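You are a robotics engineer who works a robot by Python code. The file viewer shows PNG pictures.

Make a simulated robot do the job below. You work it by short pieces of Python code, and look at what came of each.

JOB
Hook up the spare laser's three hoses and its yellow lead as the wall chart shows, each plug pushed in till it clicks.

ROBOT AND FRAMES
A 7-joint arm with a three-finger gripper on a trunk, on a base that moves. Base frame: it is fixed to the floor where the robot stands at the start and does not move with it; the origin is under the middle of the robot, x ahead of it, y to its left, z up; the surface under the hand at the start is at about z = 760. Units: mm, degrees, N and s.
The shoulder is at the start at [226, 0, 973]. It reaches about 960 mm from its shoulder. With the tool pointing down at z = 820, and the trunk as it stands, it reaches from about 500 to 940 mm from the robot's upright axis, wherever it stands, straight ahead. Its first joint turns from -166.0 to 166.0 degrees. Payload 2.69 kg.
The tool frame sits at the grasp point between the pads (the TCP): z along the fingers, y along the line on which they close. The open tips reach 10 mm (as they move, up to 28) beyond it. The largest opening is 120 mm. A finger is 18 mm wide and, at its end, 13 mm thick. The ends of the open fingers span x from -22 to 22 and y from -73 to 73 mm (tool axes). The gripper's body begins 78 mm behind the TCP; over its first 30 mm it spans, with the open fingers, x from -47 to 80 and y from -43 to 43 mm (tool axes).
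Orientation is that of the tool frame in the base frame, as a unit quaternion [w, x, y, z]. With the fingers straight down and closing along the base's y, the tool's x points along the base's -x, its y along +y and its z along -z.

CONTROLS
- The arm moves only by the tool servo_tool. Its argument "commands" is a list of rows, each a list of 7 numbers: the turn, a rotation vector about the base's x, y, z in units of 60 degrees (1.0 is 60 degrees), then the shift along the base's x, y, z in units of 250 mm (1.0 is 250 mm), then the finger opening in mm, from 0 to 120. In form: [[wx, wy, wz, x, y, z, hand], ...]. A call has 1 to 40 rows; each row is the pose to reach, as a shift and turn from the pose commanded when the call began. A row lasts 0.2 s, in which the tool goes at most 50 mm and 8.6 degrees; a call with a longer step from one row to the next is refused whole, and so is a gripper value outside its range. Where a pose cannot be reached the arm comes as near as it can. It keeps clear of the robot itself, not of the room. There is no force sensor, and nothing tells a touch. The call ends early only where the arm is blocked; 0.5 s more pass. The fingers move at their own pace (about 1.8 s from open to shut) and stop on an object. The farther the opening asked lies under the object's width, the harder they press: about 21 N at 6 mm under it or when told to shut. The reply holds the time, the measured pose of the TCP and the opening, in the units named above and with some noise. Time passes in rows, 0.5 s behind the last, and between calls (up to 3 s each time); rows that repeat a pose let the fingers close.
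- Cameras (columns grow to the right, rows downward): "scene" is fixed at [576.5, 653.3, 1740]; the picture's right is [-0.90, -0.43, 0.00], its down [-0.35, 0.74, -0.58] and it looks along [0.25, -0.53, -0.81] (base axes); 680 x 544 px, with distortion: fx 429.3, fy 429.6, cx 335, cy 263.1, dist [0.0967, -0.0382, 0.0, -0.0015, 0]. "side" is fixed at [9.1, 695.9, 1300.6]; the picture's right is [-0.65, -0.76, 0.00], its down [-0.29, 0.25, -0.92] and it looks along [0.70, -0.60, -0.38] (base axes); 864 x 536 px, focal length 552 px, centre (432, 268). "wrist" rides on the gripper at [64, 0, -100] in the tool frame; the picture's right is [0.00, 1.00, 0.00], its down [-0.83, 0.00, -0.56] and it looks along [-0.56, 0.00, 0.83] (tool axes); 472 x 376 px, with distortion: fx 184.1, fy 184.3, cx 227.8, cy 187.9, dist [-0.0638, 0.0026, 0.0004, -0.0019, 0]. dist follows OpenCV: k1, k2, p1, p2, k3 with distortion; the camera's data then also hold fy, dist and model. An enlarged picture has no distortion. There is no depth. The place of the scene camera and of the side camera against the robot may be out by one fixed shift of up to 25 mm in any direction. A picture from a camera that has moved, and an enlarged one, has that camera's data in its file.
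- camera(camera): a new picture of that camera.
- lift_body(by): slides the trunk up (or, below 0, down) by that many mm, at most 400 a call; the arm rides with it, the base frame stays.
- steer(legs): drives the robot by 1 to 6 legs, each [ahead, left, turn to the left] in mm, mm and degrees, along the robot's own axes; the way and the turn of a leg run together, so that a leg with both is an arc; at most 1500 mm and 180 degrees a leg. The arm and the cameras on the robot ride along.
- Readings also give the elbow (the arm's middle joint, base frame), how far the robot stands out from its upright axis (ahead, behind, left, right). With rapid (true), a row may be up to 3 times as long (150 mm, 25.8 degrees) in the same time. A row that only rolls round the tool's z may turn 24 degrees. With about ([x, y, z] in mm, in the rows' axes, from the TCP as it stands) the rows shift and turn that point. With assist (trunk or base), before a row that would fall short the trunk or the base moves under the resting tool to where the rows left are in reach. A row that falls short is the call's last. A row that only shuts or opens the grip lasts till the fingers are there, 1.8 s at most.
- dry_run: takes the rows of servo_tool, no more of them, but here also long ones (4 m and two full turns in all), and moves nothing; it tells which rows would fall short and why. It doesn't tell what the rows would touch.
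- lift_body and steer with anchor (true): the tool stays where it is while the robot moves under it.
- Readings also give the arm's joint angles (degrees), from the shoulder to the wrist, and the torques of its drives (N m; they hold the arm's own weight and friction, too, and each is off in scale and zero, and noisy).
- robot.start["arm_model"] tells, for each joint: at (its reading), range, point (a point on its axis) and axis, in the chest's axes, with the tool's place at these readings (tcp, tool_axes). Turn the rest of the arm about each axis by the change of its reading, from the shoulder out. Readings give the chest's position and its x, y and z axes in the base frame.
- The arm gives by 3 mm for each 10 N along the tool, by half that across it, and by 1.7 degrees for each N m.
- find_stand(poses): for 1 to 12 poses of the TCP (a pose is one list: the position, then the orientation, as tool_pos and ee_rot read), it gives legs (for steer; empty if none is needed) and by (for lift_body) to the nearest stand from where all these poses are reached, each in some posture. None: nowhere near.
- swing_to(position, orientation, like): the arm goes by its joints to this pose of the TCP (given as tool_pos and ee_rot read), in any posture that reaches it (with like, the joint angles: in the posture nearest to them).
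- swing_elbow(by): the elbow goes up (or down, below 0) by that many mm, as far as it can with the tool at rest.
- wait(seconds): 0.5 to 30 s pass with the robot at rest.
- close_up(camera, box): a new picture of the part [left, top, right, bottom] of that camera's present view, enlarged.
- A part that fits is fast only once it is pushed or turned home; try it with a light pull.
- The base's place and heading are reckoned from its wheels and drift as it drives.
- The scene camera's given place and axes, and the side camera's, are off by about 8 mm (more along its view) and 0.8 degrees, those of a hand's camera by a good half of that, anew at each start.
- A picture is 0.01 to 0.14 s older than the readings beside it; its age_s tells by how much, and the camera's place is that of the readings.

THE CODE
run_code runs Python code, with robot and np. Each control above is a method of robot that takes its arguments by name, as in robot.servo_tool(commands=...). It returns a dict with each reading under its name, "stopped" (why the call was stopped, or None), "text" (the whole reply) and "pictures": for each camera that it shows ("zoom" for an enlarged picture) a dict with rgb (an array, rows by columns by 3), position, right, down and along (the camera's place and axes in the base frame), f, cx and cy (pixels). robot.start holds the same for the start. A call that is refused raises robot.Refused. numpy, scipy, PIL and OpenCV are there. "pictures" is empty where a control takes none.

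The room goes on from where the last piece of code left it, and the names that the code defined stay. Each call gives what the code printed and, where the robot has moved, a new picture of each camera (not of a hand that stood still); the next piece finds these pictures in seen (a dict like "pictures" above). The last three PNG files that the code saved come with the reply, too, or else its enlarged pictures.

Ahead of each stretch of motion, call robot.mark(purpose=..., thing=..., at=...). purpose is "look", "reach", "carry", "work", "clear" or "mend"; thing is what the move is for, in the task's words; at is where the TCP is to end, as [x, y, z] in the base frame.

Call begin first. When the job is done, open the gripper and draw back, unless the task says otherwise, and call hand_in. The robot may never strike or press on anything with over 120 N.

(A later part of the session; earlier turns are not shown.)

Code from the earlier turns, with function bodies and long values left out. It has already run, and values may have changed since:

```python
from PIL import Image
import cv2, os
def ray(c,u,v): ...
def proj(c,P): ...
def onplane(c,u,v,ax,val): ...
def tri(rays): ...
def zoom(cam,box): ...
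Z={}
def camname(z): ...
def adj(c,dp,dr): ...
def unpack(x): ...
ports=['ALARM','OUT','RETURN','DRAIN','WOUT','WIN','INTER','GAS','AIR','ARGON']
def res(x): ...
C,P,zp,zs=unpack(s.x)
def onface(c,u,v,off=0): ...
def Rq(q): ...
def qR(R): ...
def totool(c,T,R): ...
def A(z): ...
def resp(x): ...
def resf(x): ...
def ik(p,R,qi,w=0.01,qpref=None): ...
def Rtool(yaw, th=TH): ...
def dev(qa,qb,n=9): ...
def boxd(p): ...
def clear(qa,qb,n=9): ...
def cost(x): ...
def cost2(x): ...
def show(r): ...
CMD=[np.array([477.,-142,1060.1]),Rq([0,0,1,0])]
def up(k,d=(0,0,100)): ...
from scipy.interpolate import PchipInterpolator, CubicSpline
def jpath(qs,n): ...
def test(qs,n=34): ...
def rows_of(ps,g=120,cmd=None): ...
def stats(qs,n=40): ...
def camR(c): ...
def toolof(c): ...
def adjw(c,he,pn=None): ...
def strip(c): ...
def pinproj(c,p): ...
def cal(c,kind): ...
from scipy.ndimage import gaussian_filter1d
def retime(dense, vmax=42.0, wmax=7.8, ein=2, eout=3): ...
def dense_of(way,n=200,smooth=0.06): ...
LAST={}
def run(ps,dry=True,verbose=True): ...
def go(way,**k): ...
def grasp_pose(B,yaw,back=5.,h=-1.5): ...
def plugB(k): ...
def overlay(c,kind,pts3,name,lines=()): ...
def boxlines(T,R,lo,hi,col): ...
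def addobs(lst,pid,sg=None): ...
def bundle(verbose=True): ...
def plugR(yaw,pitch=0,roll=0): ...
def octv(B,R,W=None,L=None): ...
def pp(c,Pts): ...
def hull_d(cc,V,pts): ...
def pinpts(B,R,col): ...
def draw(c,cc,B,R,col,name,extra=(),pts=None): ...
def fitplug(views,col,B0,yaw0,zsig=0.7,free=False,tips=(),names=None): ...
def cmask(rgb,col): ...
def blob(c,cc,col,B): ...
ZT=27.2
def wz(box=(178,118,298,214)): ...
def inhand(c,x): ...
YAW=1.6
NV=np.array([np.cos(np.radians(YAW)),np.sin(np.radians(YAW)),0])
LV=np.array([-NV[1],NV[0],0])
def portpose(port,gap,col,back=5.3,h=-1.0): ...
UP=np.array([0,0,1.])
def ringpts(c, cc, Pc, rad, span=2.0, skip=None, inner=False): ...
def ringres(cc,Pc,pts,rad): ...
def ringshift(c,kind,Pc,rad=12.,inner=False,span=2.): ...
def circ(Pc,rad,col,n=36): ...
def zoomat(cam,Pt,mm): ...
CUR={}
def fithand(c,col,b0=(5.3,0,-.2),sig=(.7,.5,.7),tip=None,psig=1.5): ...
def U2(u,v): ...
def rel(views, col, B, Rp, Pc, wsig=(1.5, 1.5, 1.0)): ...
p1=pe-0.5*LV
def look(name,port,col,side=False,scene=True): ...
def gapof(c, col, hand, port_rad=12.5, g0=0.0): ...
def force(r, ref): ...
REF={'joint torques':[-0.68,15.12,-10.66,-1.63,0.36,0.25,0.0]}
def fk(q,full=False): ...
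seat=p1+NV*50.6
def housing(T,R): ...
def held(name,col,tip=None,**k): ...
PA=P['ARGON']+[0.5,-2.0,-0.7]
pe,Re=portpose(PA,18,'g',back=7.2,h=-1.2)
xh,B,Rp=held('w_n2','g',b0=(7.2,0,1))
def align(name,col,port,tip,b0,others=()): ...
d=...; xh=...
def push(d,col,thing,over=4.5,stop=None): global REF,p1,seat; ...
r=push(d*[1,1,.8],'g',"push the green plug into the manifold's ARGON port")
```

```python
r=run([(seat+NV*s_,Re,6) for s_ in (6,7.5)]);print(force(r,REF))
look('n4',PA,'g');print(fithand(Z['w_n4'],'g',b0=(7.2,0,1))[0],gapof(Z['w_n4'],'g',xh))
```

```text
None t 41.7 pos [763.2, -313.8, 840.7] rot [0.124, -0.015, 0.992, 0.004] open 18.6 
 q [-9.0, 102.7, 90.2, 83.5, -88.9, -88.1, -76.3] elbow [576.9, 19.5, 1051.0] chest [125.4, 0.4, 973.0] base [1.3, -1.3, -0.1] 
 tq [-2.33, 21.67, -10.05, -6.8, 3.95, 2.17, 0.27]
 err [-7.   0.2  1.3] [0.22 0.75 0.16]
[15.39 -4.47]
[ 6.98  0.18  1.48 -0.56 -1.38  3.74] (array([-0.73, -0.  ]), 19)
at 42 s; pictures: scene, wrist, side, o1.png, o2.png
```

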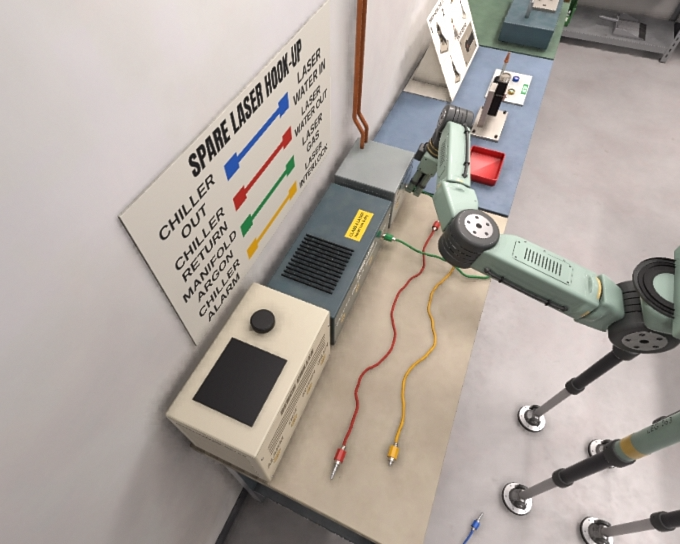

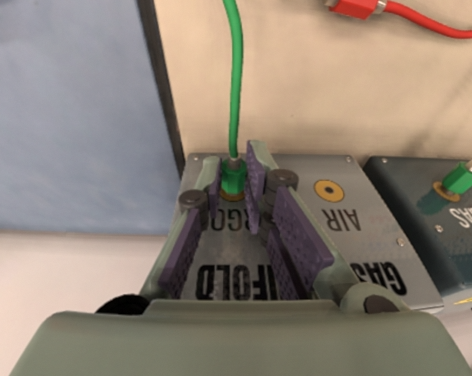

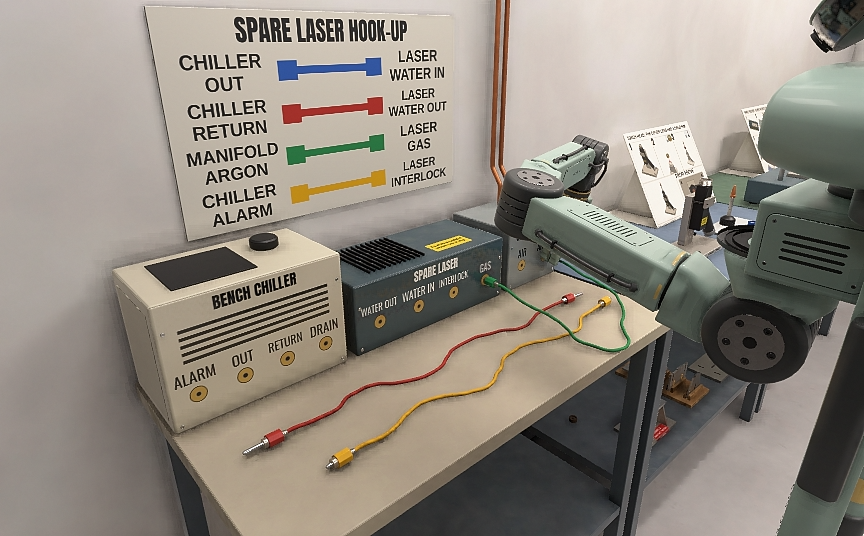

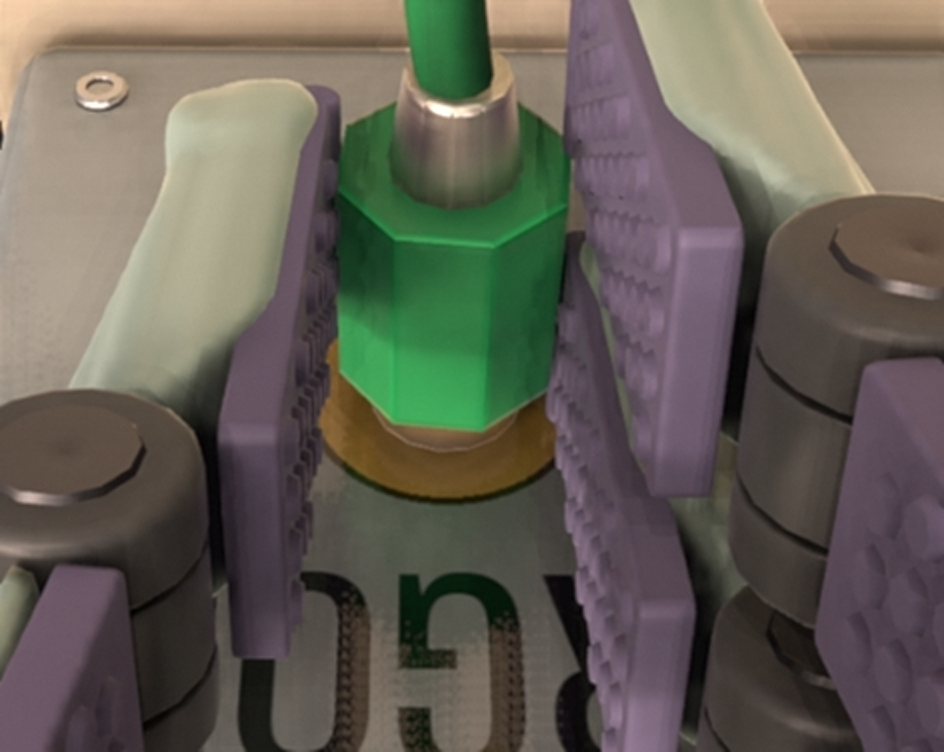

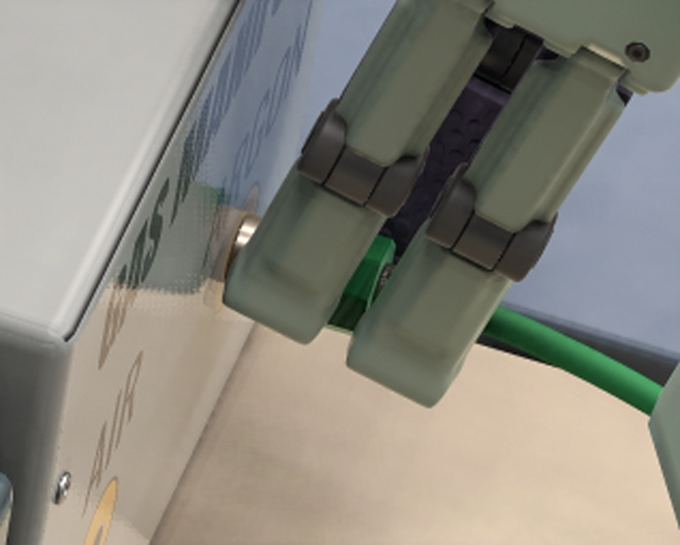

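```python
r=run([(seat+NV*s_,Re,6) for s_ in (2,-1.5,-3.7)]);print(force(r,REF))
Z['w_n5']=wz((186,148,286,228));print(gapof(Z['w_n5'],'g',xh))
for i,(nm,cam,pt,mm) in enumerate([('sc_n5','scene',P['GAS']-NV*10,70),('sc_n6','scene',PA-NV*10,70),('w_n7','wrist',P['GAS']-NV*10,90)]):
    CUR[cam]=robot.camera(camera=cam)['pictures'][cam];Z[nm]=zoomat(cam,pt,mm);draw(Z[nm],None,None,None,'g',f'o{i+1}.png')
CUR.clear()
```

```text
None t 42.6 pos [763.0, -313.3, 838.9] rot [0.135, -0.014, 0.991, 0.0] open 18.6 
 q [-9.9, 102.7, 90.0, 85.7, -87.6, -87.3, -77.6] elbow [577.3, 27.6, 1051.4] chest [125.9, -0.3, 973.5] base [1.7, -1.4, -0.1] 
 tq [1.5, 19.03, -10.55, 1.0, -1.7, -1.13, -0.12]
 err [ 4.   1.  -0.5] [-0.2  -0.52 -0.01]
[-9.23  2.87]
(array([-0.17, -0.14]), 19)
at 43 s; pictures: scene, wrist, side, o1.png, o2.png, o3.png
```

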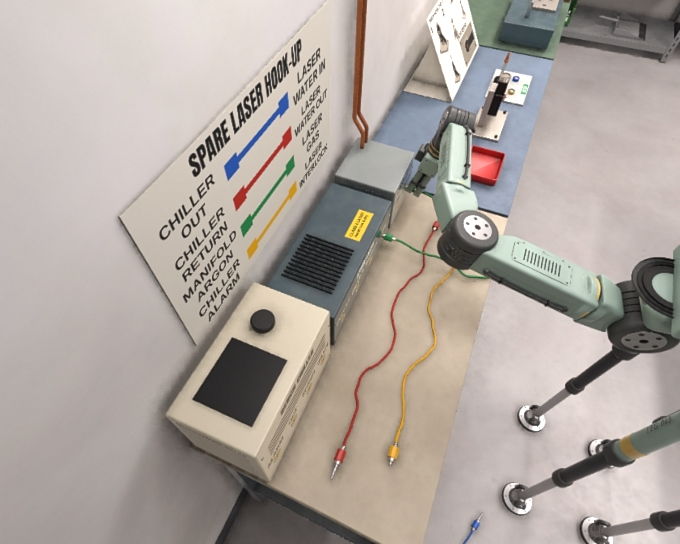

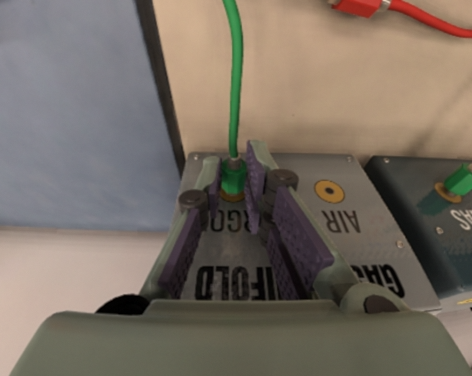

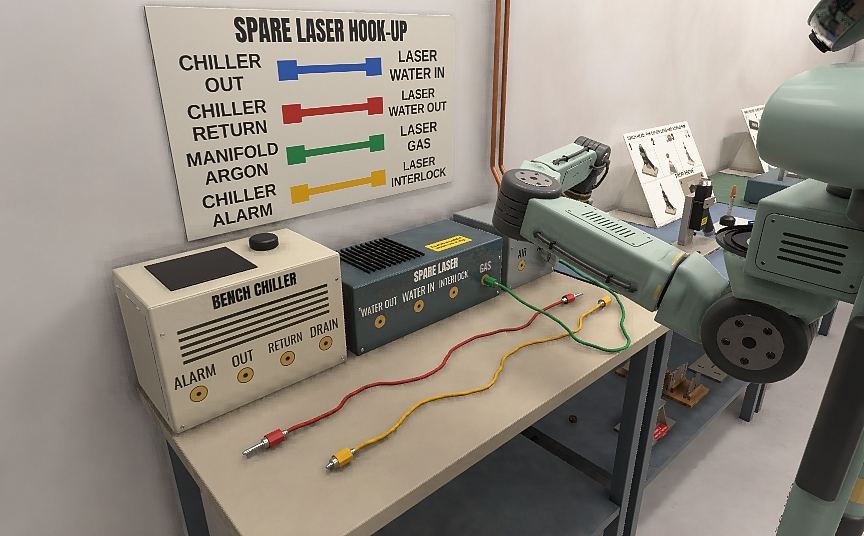

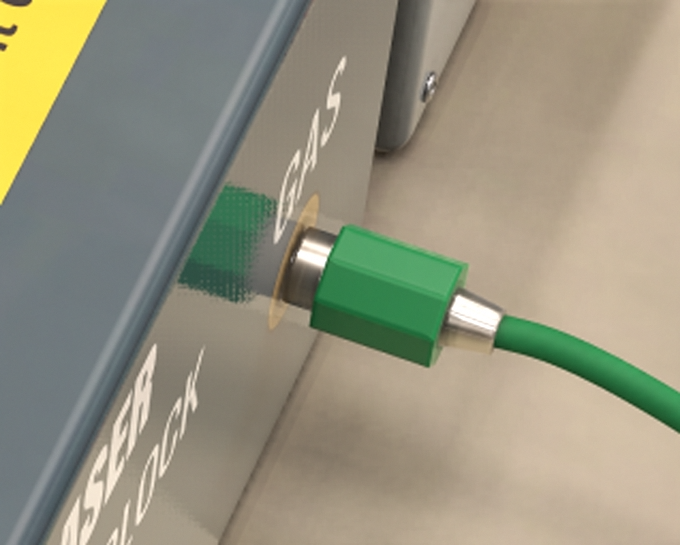

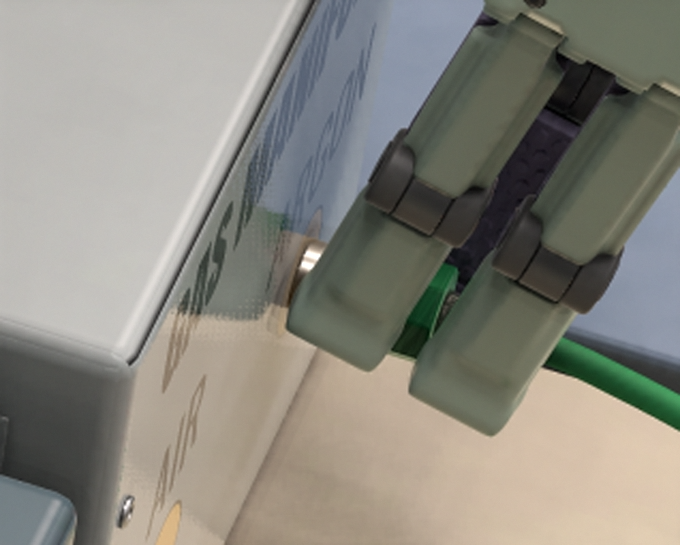

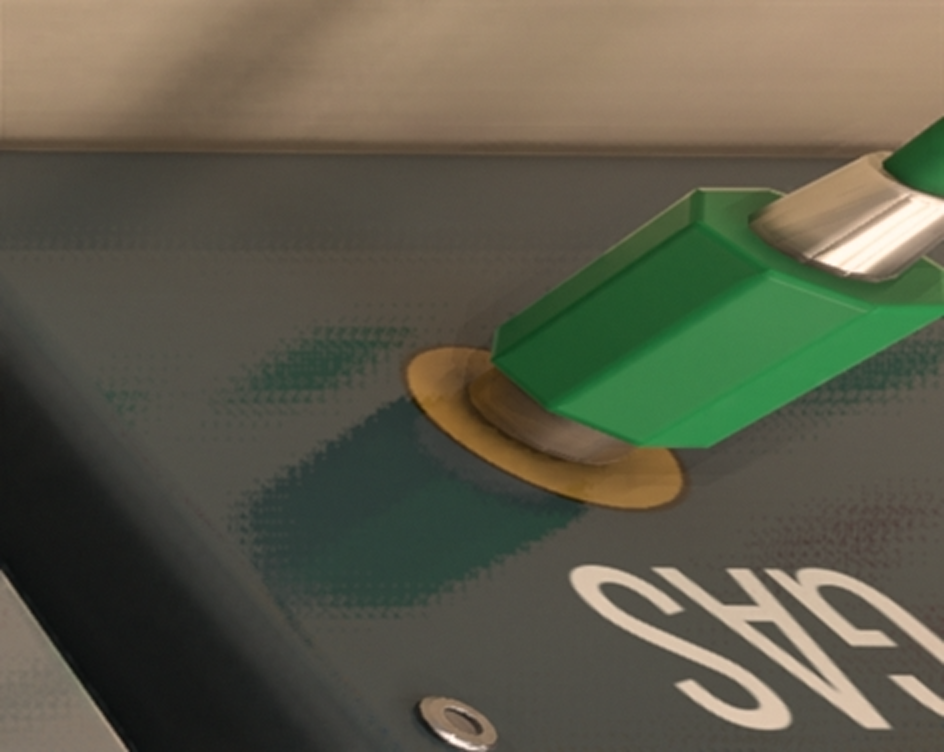

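```python
import time,shutil; print(os.cpu_count())
Z['s_p1']=zoom('side',[470,240,680,370]);Z['sc_p1']=zoom('scene',[440,470,532,543]);Z['sc_p2']=zoom('scene',[370,190,510,302])
cs_=cal(seen['scene'],'scene');sd=cal(seen['side'],'side')
print('front edge',[onplane(cs_,*uv,2,760).round(0) for uv in [(420,541),(455,400),(488,290),(508,218)]])
print('left edge',[onplane(cs_,*uv,2,760).round(0) for uv in [(270,490),(380,538)]],[onplane(sd,*uv,2,760).round(0) for uv in [(180,450),(255,530)]])
for col,cam,cc in (('r','scene',cs_),('y','scene',cs_)):
    m=cmask(cc['rgb'],col);out=[]
    for v in range(225,460,20):
        us=np.nonzero(m[v,330:470])[0]
        if len(us):out.append(onplane(cc,330+np.median(us),v,2,763)[:2].round(0).tolist())
    print(col,out)
print('feet',[onplane(cs_,*uv,2,10).round(0) for uv in [(531,417),(517,498),(600,450),(597,532)]])
```

```text
2
front edge [array([469., 511., 760.]), array([479., 228., 760.]), array([479., -95., 760.]), array([ 486., -374.,  760.])]
left edge [array([765., 559., 760.]), array([538., 539., 760.])] [array([740., 553., 760.]), array([540., 531., 760.])]
r [[671.0, -254.0], [671.0, 231.0], [673.0, 335.0], [668.0, 379.0]]
y [[879.0, -155.0], [580.0, 291.0], [571.0, 333.0]]
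feet [array([ 111., -154.,   10.]), array([109., 147.,  10.]), array([-132., -144.,   10.]), array([-144.,  130.,   10.])]
at 43 s; pictures: 156_zoom.png, 157_zoom.png, 158_zoom.png
```

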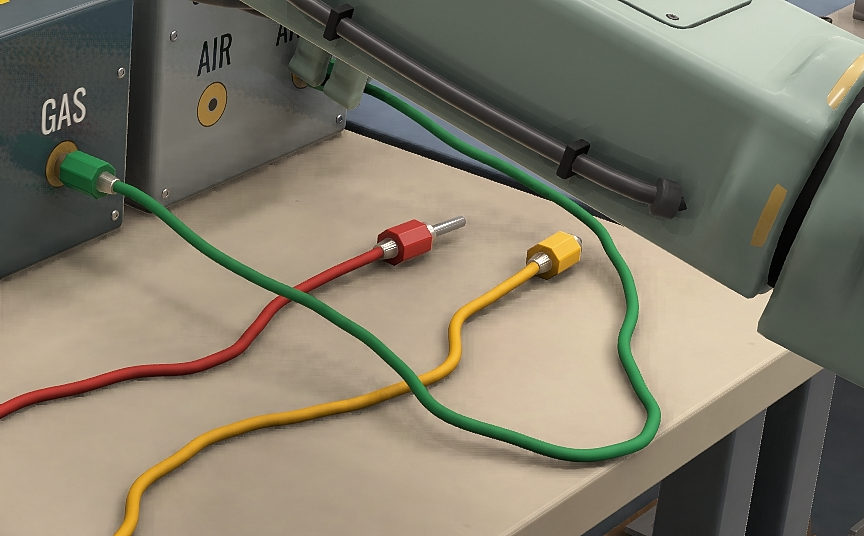

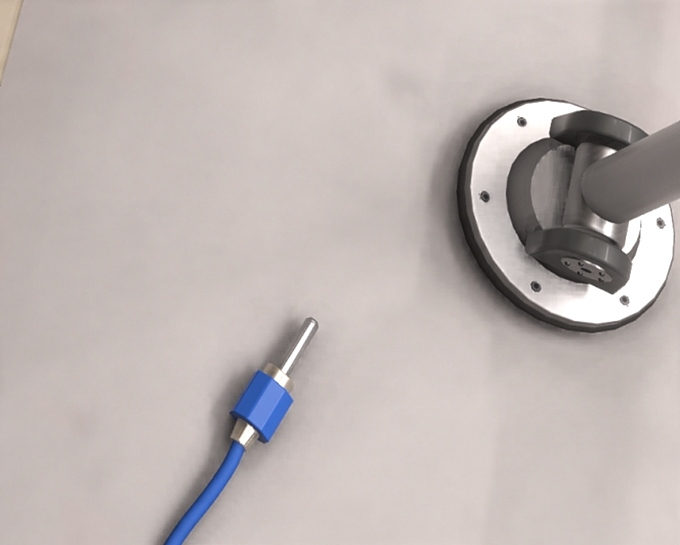

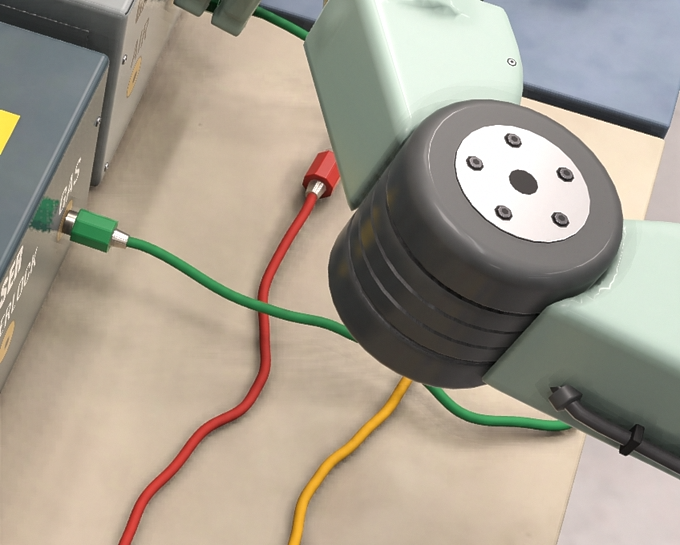

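```python
import matplotlib
```

```text
Traceback (most recent call last):
  File "code59", line 2, in <module>
    import matplotlib
ModuleNotFoundError: No module named 'matplotlib'
at 43 s; pictures: none, as the robot has not moved
```

```python
NS=30
class Sim:
    def __init__(s,rods,ell=100,mu=.4,mp=8e-3,damp=.02,L=650):
        # rods: dict name -> polyline from one hose joint to the other. Nodes: tip, body, NS+1 hose nodes, body, tip
        s.names=list(rods);X=[];s.ds=L/NS;s.mu=mu;s.damp=damp
        for n,pl in rods.items():
            pl=np.array(pl,float);d=np.r_[0,np.cumsum(np.linalg.norm(np.diff(pl,axis=0),axis=1))];t=np.linspace(0,d[-1],NS+1)
            h=CubicSpline(d,pl)(t) if len(pl)>2 else np.array([np.interp(t,d,pl[:,k]) for k in range(3)]).T
            a=h[0]-h[1];a/=np.linalg.norm(a);b=h[-1]-h[-2];b/=np.linalg.norm(b)
            X.append(np.r_[[h[0]+2*a*s.ds,h[0]+a*s.ds],h,[h[-1]+b*s.ds,h[-1]+2*b*s.ds]])
        s.x=np.array(X);s.v=np.zeros_like(s.x);n=s.x.shape[1];lin=3e-5
        s.m=np.full(n,lin*s.ds);s.m[[1,-2]]=mp*.7;s.m[[0,-1]]=mp*.3
        s.r=np.full(n,3.);s.r[[1,-2]]=9;s.r[[0,-1]]=8;s.r[[2,-3]]=7
        s.kb=np.full(n-2,lin*9810*ell**3/s.ds**3);s.kb[[0,-1]]*=2;s.kb[[1,-2]]*=2
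        s.fix={};s.t=0;s.anch=s.x[...,:2].copy()
    def clamp(s,name,end,B,a): s.fix[(s.names.index(name),end)]=(np.array(B,float),np.array(a,float))
    def free(s,name,end): s.fix.pop((s.names.index(name),end),None)
    def plug(s,name,end):
        x=s.x[s.names.index(name)];x=x if end==0 else x[::-1];a=x[0]-x[2];a/=np.linalg.norm(a);return x[1].copy(),a
    def step(s,n,dt):
        x,v=s.x,s.v;m=s.m[None,:,None];ks=s.m.min()*(0.75/dt)**2;kc=s.m*(0.25/dt)**2;R_=len(s.names)
        F=x.reshape(-1,3);N=x.shape[1];mid=((x[:,1:]+x[:,:-1])/2).reshape(-1,3);rid=np.repeat(np.arange(R_),N-1);idx=(np.arange(R_)[:,None]*N+np.arange(N-1)).ravel()
        D=np.linalg.norm(mid[:,None]-mid[None],axis=2);ii,jj=np.nonzero((D<s.ds+12)&(rid[:,None]<rid[None]));ii,jj=idx[ii],idx[jj];rr=np.tile(s.r,R_)
        for _ in range(n):
            for (i,e),(B,a) in s.fix.items():
                k=[0,1,2] if e==0 else [-1,-2,-3];x[i,k]=B+np.outer([s.ds,0,-s.ds],a);v[i,k]=0
            f=np.zeros_like(x);f[...,2]=-9810*s.m
            d=x[:,1:]-x[:,:-1];l=np.sqrt((d*d).sum(2,keepdims=True));t=d/l;dv=v[:,1:]-v[:,:-1]
            fs=(ks*(l-s.ds)+ks*dt*.15*(dv*t).sum(2,keepdims=True))*t;f[:,:-1]+=fs;f[:,1:]-=fs
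            dvp=dv-(dv*t).sum(2,keepdims=True)*t
            c=s.kb[None,:,None]*((t[:,1:]-t[:,:-1])*s.ds)+np.minimum(s.kb*s.damp,s.m.min()/dt/24)[None,:,None]*(dvp[:,1:]-dvp[:,:-1])
            g1=c-(c*t[:,1:]).sum(2,keepdims=True)*t[:,1:];g0=c-(c*t[:,:-1]).sum(2,keepdims=True)*t[:,:-1]
            f[:,2:]-=g1;f[:,1:-1]+=g1+g0;f[:,:-2]-=g0
            on=(x[...,0]>483-.02*x[...,1]-3)&(x[...,1]<540)&(x[...,2]>750)
            pen=np.where(on,760+s.r-x[...,2],s.r-x[...,2]);fn=np.where(pen>0,np.maximum(kc*pen-s.m*.25/dt*v[...,2],0),0);f[...,2]+=fn
            sl=x[...,:2]-s.anch;ft=kc[None,:,None]*sl+m*.15/dt*v[...,:2];nf=np.sqrt((ft*ft).sum(2))+1e-12;sc=np.minimum(1,s.mu*fn/nf)[...,None];f[...,:2]-=ft*sc;s.anch=x[...,:2]-sl*sc
            pw=x[...,0]+s.r-(786-.027*x[...,1]);f[...,0]-=np.where((pw>0)&(pw<15)&(x[...,1]>-364)&(x[...,1]<555)&(x[...,2]<905),kc*pw,0)
            if len(ii):
                p,q=F[ii],F[jj];u=F[ii+1]-p;w=F[jj+1]-q;r0=p-q;a=(u*u).sum(1);b=(u*w).sum(1);e=(w*w).sum(1);c_=(u*r0).sum(1);f_=(w*r0).sum(1)
                sa=np.clip((b*f_-c_*e)/(a*e-b*b+1e-3*a*e),0,1);sb=np.clip((b*sa+f_)/e,0,1);sa=np.clip((b*sb-c_)/a,0,1)
                dd=r0+u*sa[:,None]-w*sb[:,None];dl=np.sqrt((dd*dd).sum(1))+1e-9;pn=rr[ii]*(1-sa)+rr[ii+1]*sa+rr[jj]*(1-sb)+rr[jj+1]*sb-dl;k=pn>0
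                if k.any():
                    ff=(dd/dl[:,None]*pn[:,None])[k]*kc.min()*.7;G=f.reshape(-1,3);A_,B_=sa[k,None],sb[k,None]
                    np.add.at(G,ii[k],ff*(1-A_));np.add.at(G,ii[k]+1,ff*A_);np.add.at(G,jj[k],-ff*(1-B_));np.add.at(G,jj[k]+1,-ff*B_)
            v+=dt*(f/m-1.5*v);x+=dt*v
    def rest(s,T,dt=4e-4):
        for _ in range(int(T/dt/25)):s.step(25,dt)
    def carry(s,name,end,path,dt=4e-4):
        # path: list of (B, axis), one for each 0.2 s
        B0,a0=s.plug(name,end)
        for B1,a1 in path:
            for k in range(100):
                w=(k+1)/100;a=a0*(1-w)+a1*w;s.clamp(name,end,B0*(1-w)+B1*w,a/np.linalg.norm(a));s.step(5,dt)
            B0,a0=B1,a1
def plugpath(ps,back=5.2):
    out=[]
    for p,R,_ in ps:
        M=R@Rtool(0).T;out.append((p+R[:,2]*ZT+M@np.array([back,0,1.]),M[:,0]))
    return out
def plan(start,way,**k):
    sv=list(CMD);CMD[0],CMD[1]=start;ps=retime(dense_of(way),**k);CMD[0],CMD[1]=sv;return ps
COL={'g':(0,150,60),'r':(220,0,0),'y':(220,170,0),'b':(0,60,230)}
def plot(states,name,cols=3):
    tiles=[]
    for lab,names_,X in states:
        im=np.full((330,640,3),255,np.uint8);I=lambda p:(int((750-p[1])*.5),int((960-p[0])*.5))
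        cv2.rectangle(im,I((783,540)),I((480,-365)),(225,215,195),-1);cv2.line(im,I((772,555)),I((797,-364)),(0,0,0),2)
        for n in ports:cv2.circle(im,I(P[n]),3,(0,0,0),-1)
        for n,x in zip(names_,X):
            for a,b in zip(x[:-1],x[1:]):cv2.line(im,I(a),I(b),COL[n] if a[2]>745 else (255,0,255),3 if a[2]>775 else 1,cv2.LINE_AA)
            for k in(1,-2):cv2.circle(im,I(x[k]),5,COL[n],-1)
        cv2.putText(im,lab,(5,18),0,.55,(0,0,0),1);tiles.append(im)
    while len(tiles)%cols:tiles.append(np.full((330,640,3),255,np.uint8))
    Image.fromarray(np.vstack([np.hstack(tiles[i:i+cols]) for i in range(0,len(tiles),cols)])).save(name)
def line(a,b,amp=12,k=3):
    t=np.linspace(0,1,25);pl=np.outer(1-t,a)+np.outer(t,b);pl[:,0]+=amp*np.sin(t*2*np.pi*k)*np.sin(t*np.pi)*.3;pl[:,2]=764;pl[[0,-1],2]=767;return pl
st0=grasp_pose([719.0,402.2,769.7],91.7);pe0,Re0=portpose(P['GAS']+[0,0,-1],20,'g')
path1=plugpath(plan(st0,[(st0[0]+[-3,-6,35],st0[1]),(np.array([685,300,895.]),Rtool(68)),(np.array([668,60,895.]),Rtool(18)),(pe0+[-22,22,14],Rtool(3)),(pe0,Re0)],vmax=38))
states=[];t0=time.time()
for ell,mu,mp in [(90,.5,8e-3),(130,.5,8e-3),(170,.5,8e-3),(130,.25,8e-3),(130,.5,3e-3),(130,.8,3e-3)]:
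    s=Sim({'g':line(P['gLj'],P['gRj'])},ell,mu,mp,L=646);s.rest(.2);s.carry('g',0,path1);s.rest(.6)
    states.append((f'ell {ell} mu {mu} mp {mp}',s.names,s.x.copy()));print(s.plug('g',1),s.x[0,:,0].min())
plot(states,'sim.png',2);print(time.time()-t0)
```

```text
(array([ 736.36, -290.29,  768.96]), array([ 0.06, -1.  ,  0.06])) 616.0573822793517
(array([ 735.1 , -320.47,  768.95]), array([-0.37, -0.93,  0.06])) 598.755037083125
(array([ 787.74, -411.47,  768.95]), array([ 0.99, -0.11,  0.06])) 486.9107954228515
(array([ 800.6 , -441.74,  768.95]), array([ 0.98, -0.2 ,  0.06])) 499.79607906733213
(array([ 739.07, -349.95,  768.94]), array([-0.28, -0.96,  0.08])) 587.1087411937456
(array([ 735.77, -308.92,  768.94]), array([-0.11, -0.99,  0.07])) 604.9082701353584
17.361591339111328
at 43 s; pictures: sim.png
```

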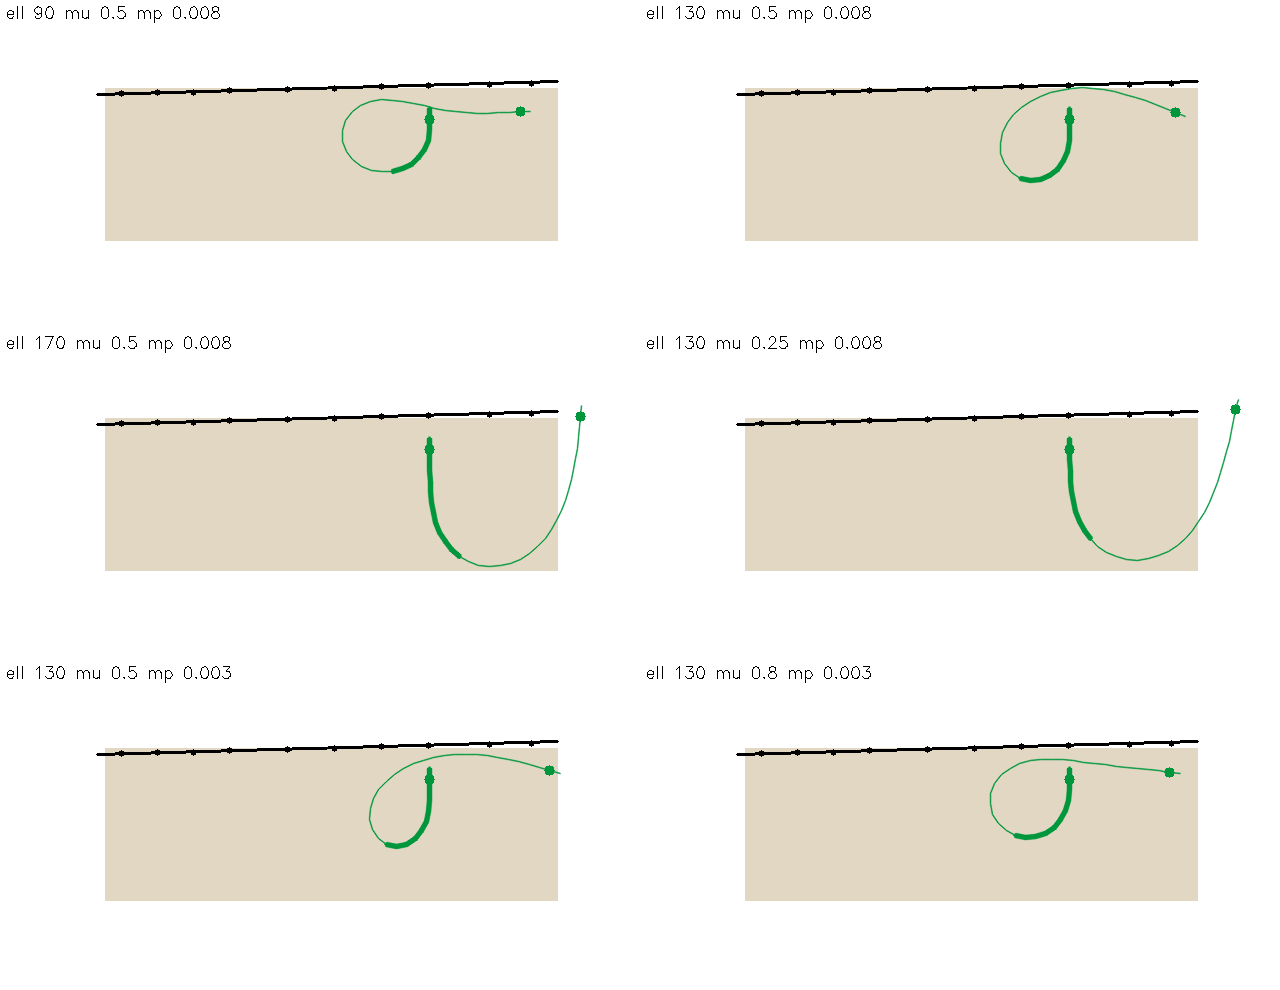

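```python
zz=zoom('side',[230,255,670,500]);cz=cal(zz,'side')
def trace(col):
    m=cmask(zz['rgb'],col);n,lab,st,_=cv2.connectedComponentsWithStats(m);vs,us=np.nonzero(np.isin(lab,[i for i in range(1,n) if st[i,4]>150 and max(st[i,2],st[i,3])>45]))
    Q=np.array([onplane(cz,u,v,2,763.5) for u,v in zip(us,vs)]);Q=Q[(Q[:,0]<740)&(Q[:,0]>500)]
    return Q
TR={}
for col,(ya,yb) in dict(r=(425,-228),y=(372,-271)).items():
    Q=trace(col);ys=np.linspace(ya,yb,27);pl=[]
    for y in ys:
        k=np.abs(Q[:,1]-y)<7
        if k.sum()>3:pl.append([np.median(Q[k,0]),y,764])
    pl=np.array(pl);pl[[0,-1],2]=767;TR[col]=pl;print(col,pl[:,:2].round(0).tolist(),np.linalg.norm(np.diff(pl,axis=0),axis=1).sum())
def smoothline(pl):
    q=pl.copy();q[:,0]=gaussian_filter1d(pl[:,0],3,mode='nearest');return q
GL=[[751,-108,814],[680,-112,800],[590,-125,775],[520,-160,768],[495,-215,768],[530,-280,768],[600,-315,785],[690,-318,808],[757,-316,814]]
def world(par,cols='gry'):
    rods={'g':GL,'r':smoothline(TR['r']),'y':smoothline(TR['y'])}
    s=Sim({k:rods[k] for k in cols},*par,L=648)
    if 'g' in cols:s.clamp('g',0,P['GAS']-NV*17,NV);s.clamp('g',1,P['ARGON']-NV*17,NV)
    s.rest(.5);return s
PARS=[(100,.22,8e-3),(130,.3,8e-3),(150,.5,6e-3),(110,.45,8e-3)]
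t0=time.time();W0=[world(p) for p in PARS];plot([(str(p),s.names,s.x) for p,s in zip(PARS,W0)],'sim.png',2);print(time.time()-t0)
```

```text
r [[673.0, 425.0], [673.0, 400.0], [671.0, 375.0], [670.0, 350.0], [679.0, 325.0], [689.0, 299.0], [691.0, 274.0], [685.0, 249.0], [667.0, 224.0], [657.0, 199.0], [652.0, 174.0], [654.0, 149.0], [663.0, 124.0], [678.0, 98.0], [687.0, 73.0], [690.0, 48.0], [690.0, 23.0], [685.0, -2.0], [679.0, -27.0], [669.0, -52.0], [658.0, -77.0], [660.0, -102.0], [669.0, -128.0], [677.0, -153.0]] 605.9469438181723
y [[575.0, 372.0], [576.0, 347.0], [573.0, 323.0], [578.0, 298.0], [588.0, 273.0], [595.0, 248.0], [598.0, 224.0], [592.0, 199.0], [580.0, 174.0], [569.0, 149.0], [561.0, 125.0], [565.0, 100.0], [579.0, 75.0], [591.0, 50.0], [605.0, 26.0], [608.0, 1.0], [610.0, -24.0], [606.0, -48.0], [595.0, -73.0], [587.0, -98.0], [583.0, -123.0], [579.0, -147.0], [586.0, -172.0], [602.0, -197.0], [609.0, -222.0], [610.0, -246.0], [612.0, -271.0]] 676.2284961552594
3.3068959712982178
at 43 s; pictures: sim.png
```

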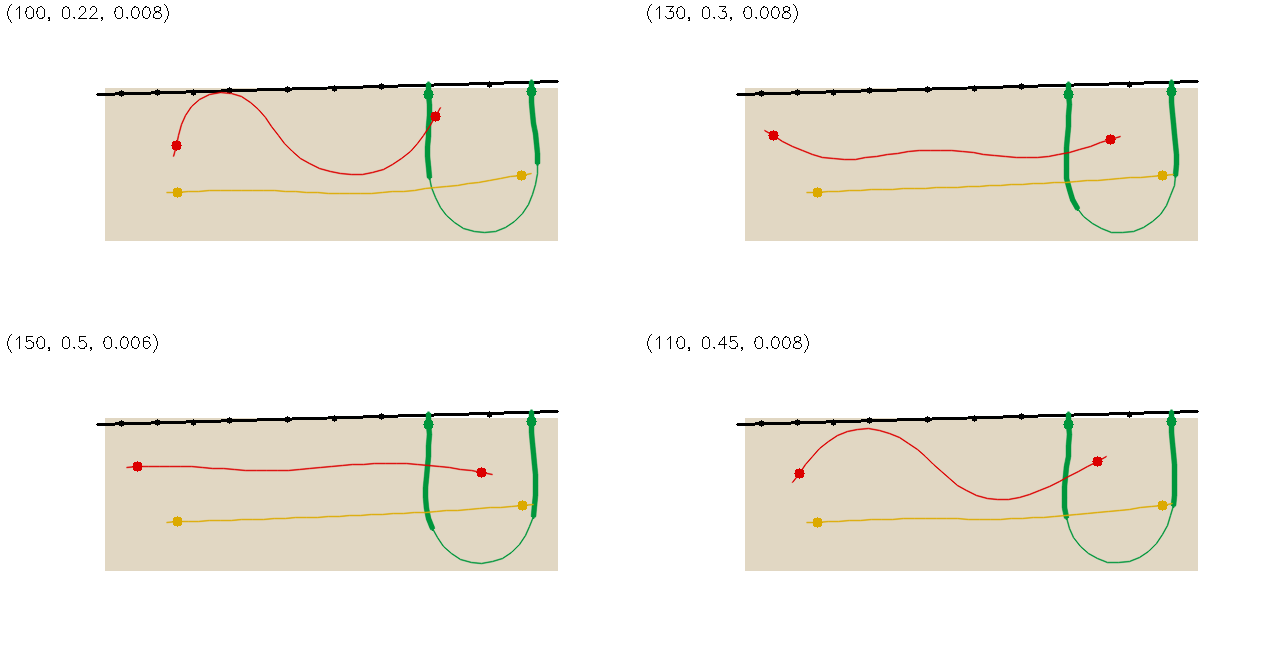

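```python
import copy
TR['r']=np.r_[TR['r'][:-1],[[677,-153,764],[681,-190,764],[677,-224,767]]];TR['r'][:,0]-=3
W0=[world(p) for p in PARS]
def simpick(s,name,end):
    B,a=s.plug(name,end);yaw=np.degrees(np.arctan2(a[1],a[0]));return grasp_pose([B[0],B[1],769],yaw),yaw
def simcarry(s,name,end,port,wayf,vmax=30):
    st,yaw=simpick(s,name,end);pe_,Re_=portpose(P[port],18 if name!='y' else -5,'r')
    way=wayf(st,yaw,pe_)+[(pe_,Re_)];ps=plan(st,way,vmax=vmax);s.carry(name,end,plugpath(ps));mid=s.x.copy()
    Bs=P[port]-NV*17;B0=s.plug(name,end)[0];s.carry(name,end,[(B0+(Bs-B0)*w,NV) for w in(.25,.5,.75,1)]);s.rest(.4);return mid
def wY(st,yaw,pe_): return [(st[0]+[3,8,30],st[1]),(np.array([630,500,880.]),Rtool(60)),(pe_+[-28,12,18],Rtool(10))]
def wR(yo,zo,xo=640):
    def f(st,yaw,pe_): return [(st[0]+[-2,10,35],st[1]),(np.array([xo,yo,zo]),Rtool(75)),(np.array([xo+20,yo-100,zo]),Rtool(25)),(pe_+[-18,25,35],Rtool(4))]
    return f
states=[];t0=time.time();W1=[]
for p,w in zip(PARS,W0):
    s=copy.deepcopy(w);simcarry(s,'y',0,'ALARM',wY);W1.append(copy.deepcopy(s));states.append((str(p)+' Y1',s.names,s.x.copy()))
    simcarry(s,'r',0,'RETURN',wR(640,920));states.append(('then R1',s.names,s.x.copy()))
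    s=copy.deepcopy(w);simcarry(s,'r',0,'RETURN',wR(640,920));states.append(('R1 first',s.names,s.x.copy()))
plot(states,'sim.png',3);print(time.time()-t0)
```

```text
106.13562607765198
at 43 s; pictures: sim.png
```

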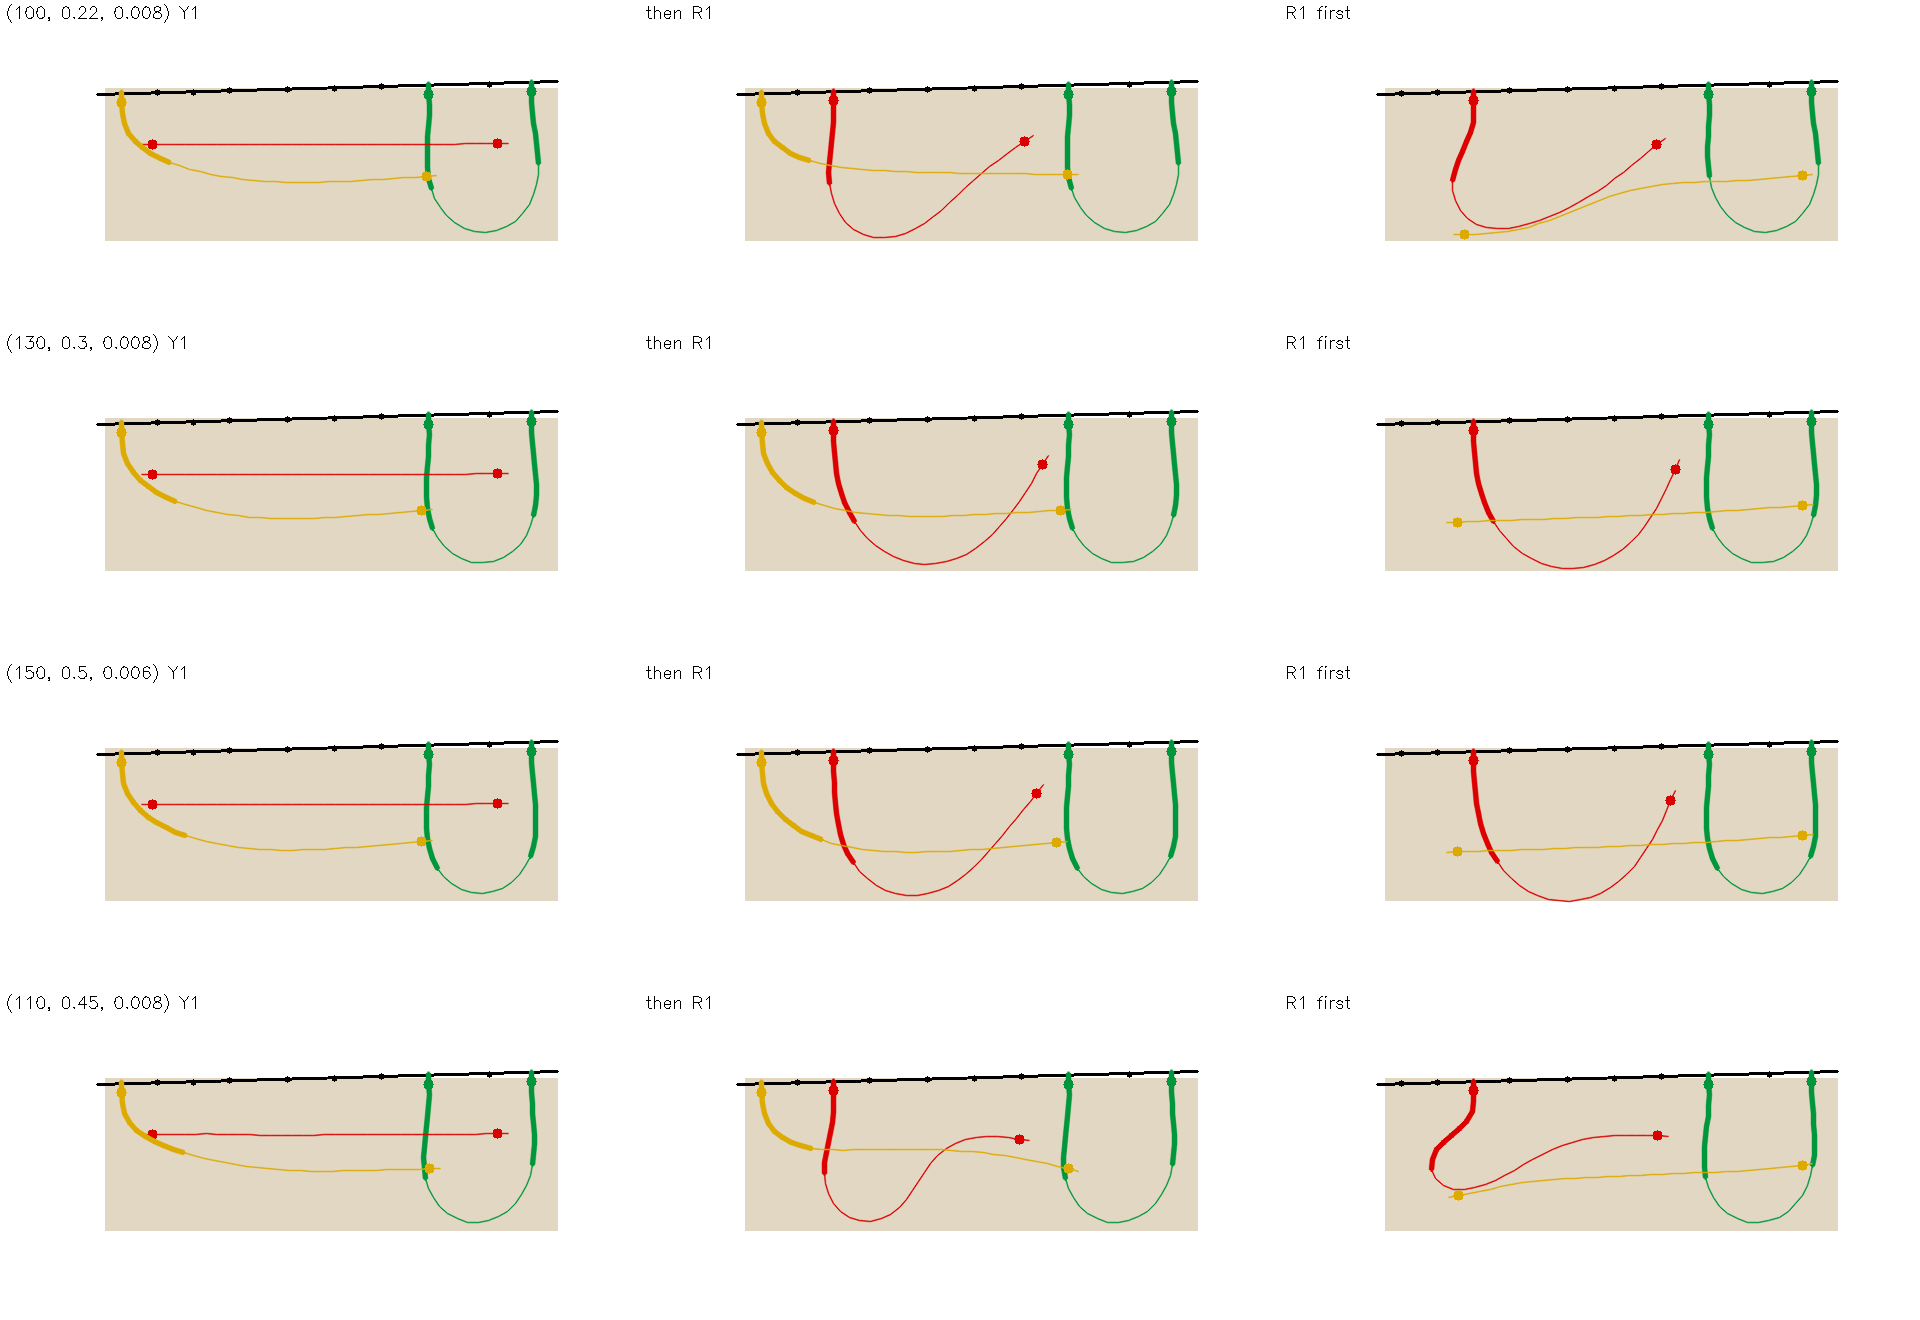

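```python
def wY(st,yaw,pe_): return [(st[0]+[2,10,30],st[1]),(np.array([595,585,870.]),Rtool(78)),(np.array([650,570,875.]),Rtool(35)),(pe_+[-22,14,14],Rtool(6))]
states=[];t0=time.time();W1=[];W2=[]
for p,w in zip(PARS,W0):
    s=copy.deepcopy(w);simcarry(s,'y',0,'ALARM',wY);W1.append(copy.deepcopy(s));states.append((str(p)+' Y1',s.names,s.x.copy()));print(s.plug('y',1))
    m=simcarry(s,'r',0,'RETURN',wR(620,900,610));states.append(('then R1 mid',s.names,m));states.append(('then R1',s.names,s.x.copy()));W2.append(s);print(s.plug('r',1))
plot(states,'sim.png',3);print(time.time()-t0)
```

```text
(array([608.16, -71.41, 768.96]), array([ 0.06, -1.  ,  0.07]))
(array([674.48, -45.  , 768.96]), array([ 0.86, -0.51, -0.04]))
(array([599.73, -71.15, 768.95]), array([ 0.08, -0.99,  0.06]))
(array([674.92, -48.22, 768.96]), array([ 0.89, -0.45, -0.03]))
(array([598.39, -72.21, 768.95]), array([ 0.05, -1.  ,  0.07]))
(array([675.34, -50.66, 768.96]), array([ 0.89, -0.46, -0.02]))
(array([602.82, -77.16, 768.95]), array([ 0.06, -1.  ,  0.04]))
(array([667.42, -33.06, 768.96]), array([ 0.82, -0.57, -0.03]))
76.01098108291626
at 43 s; pictures: sim.png
```

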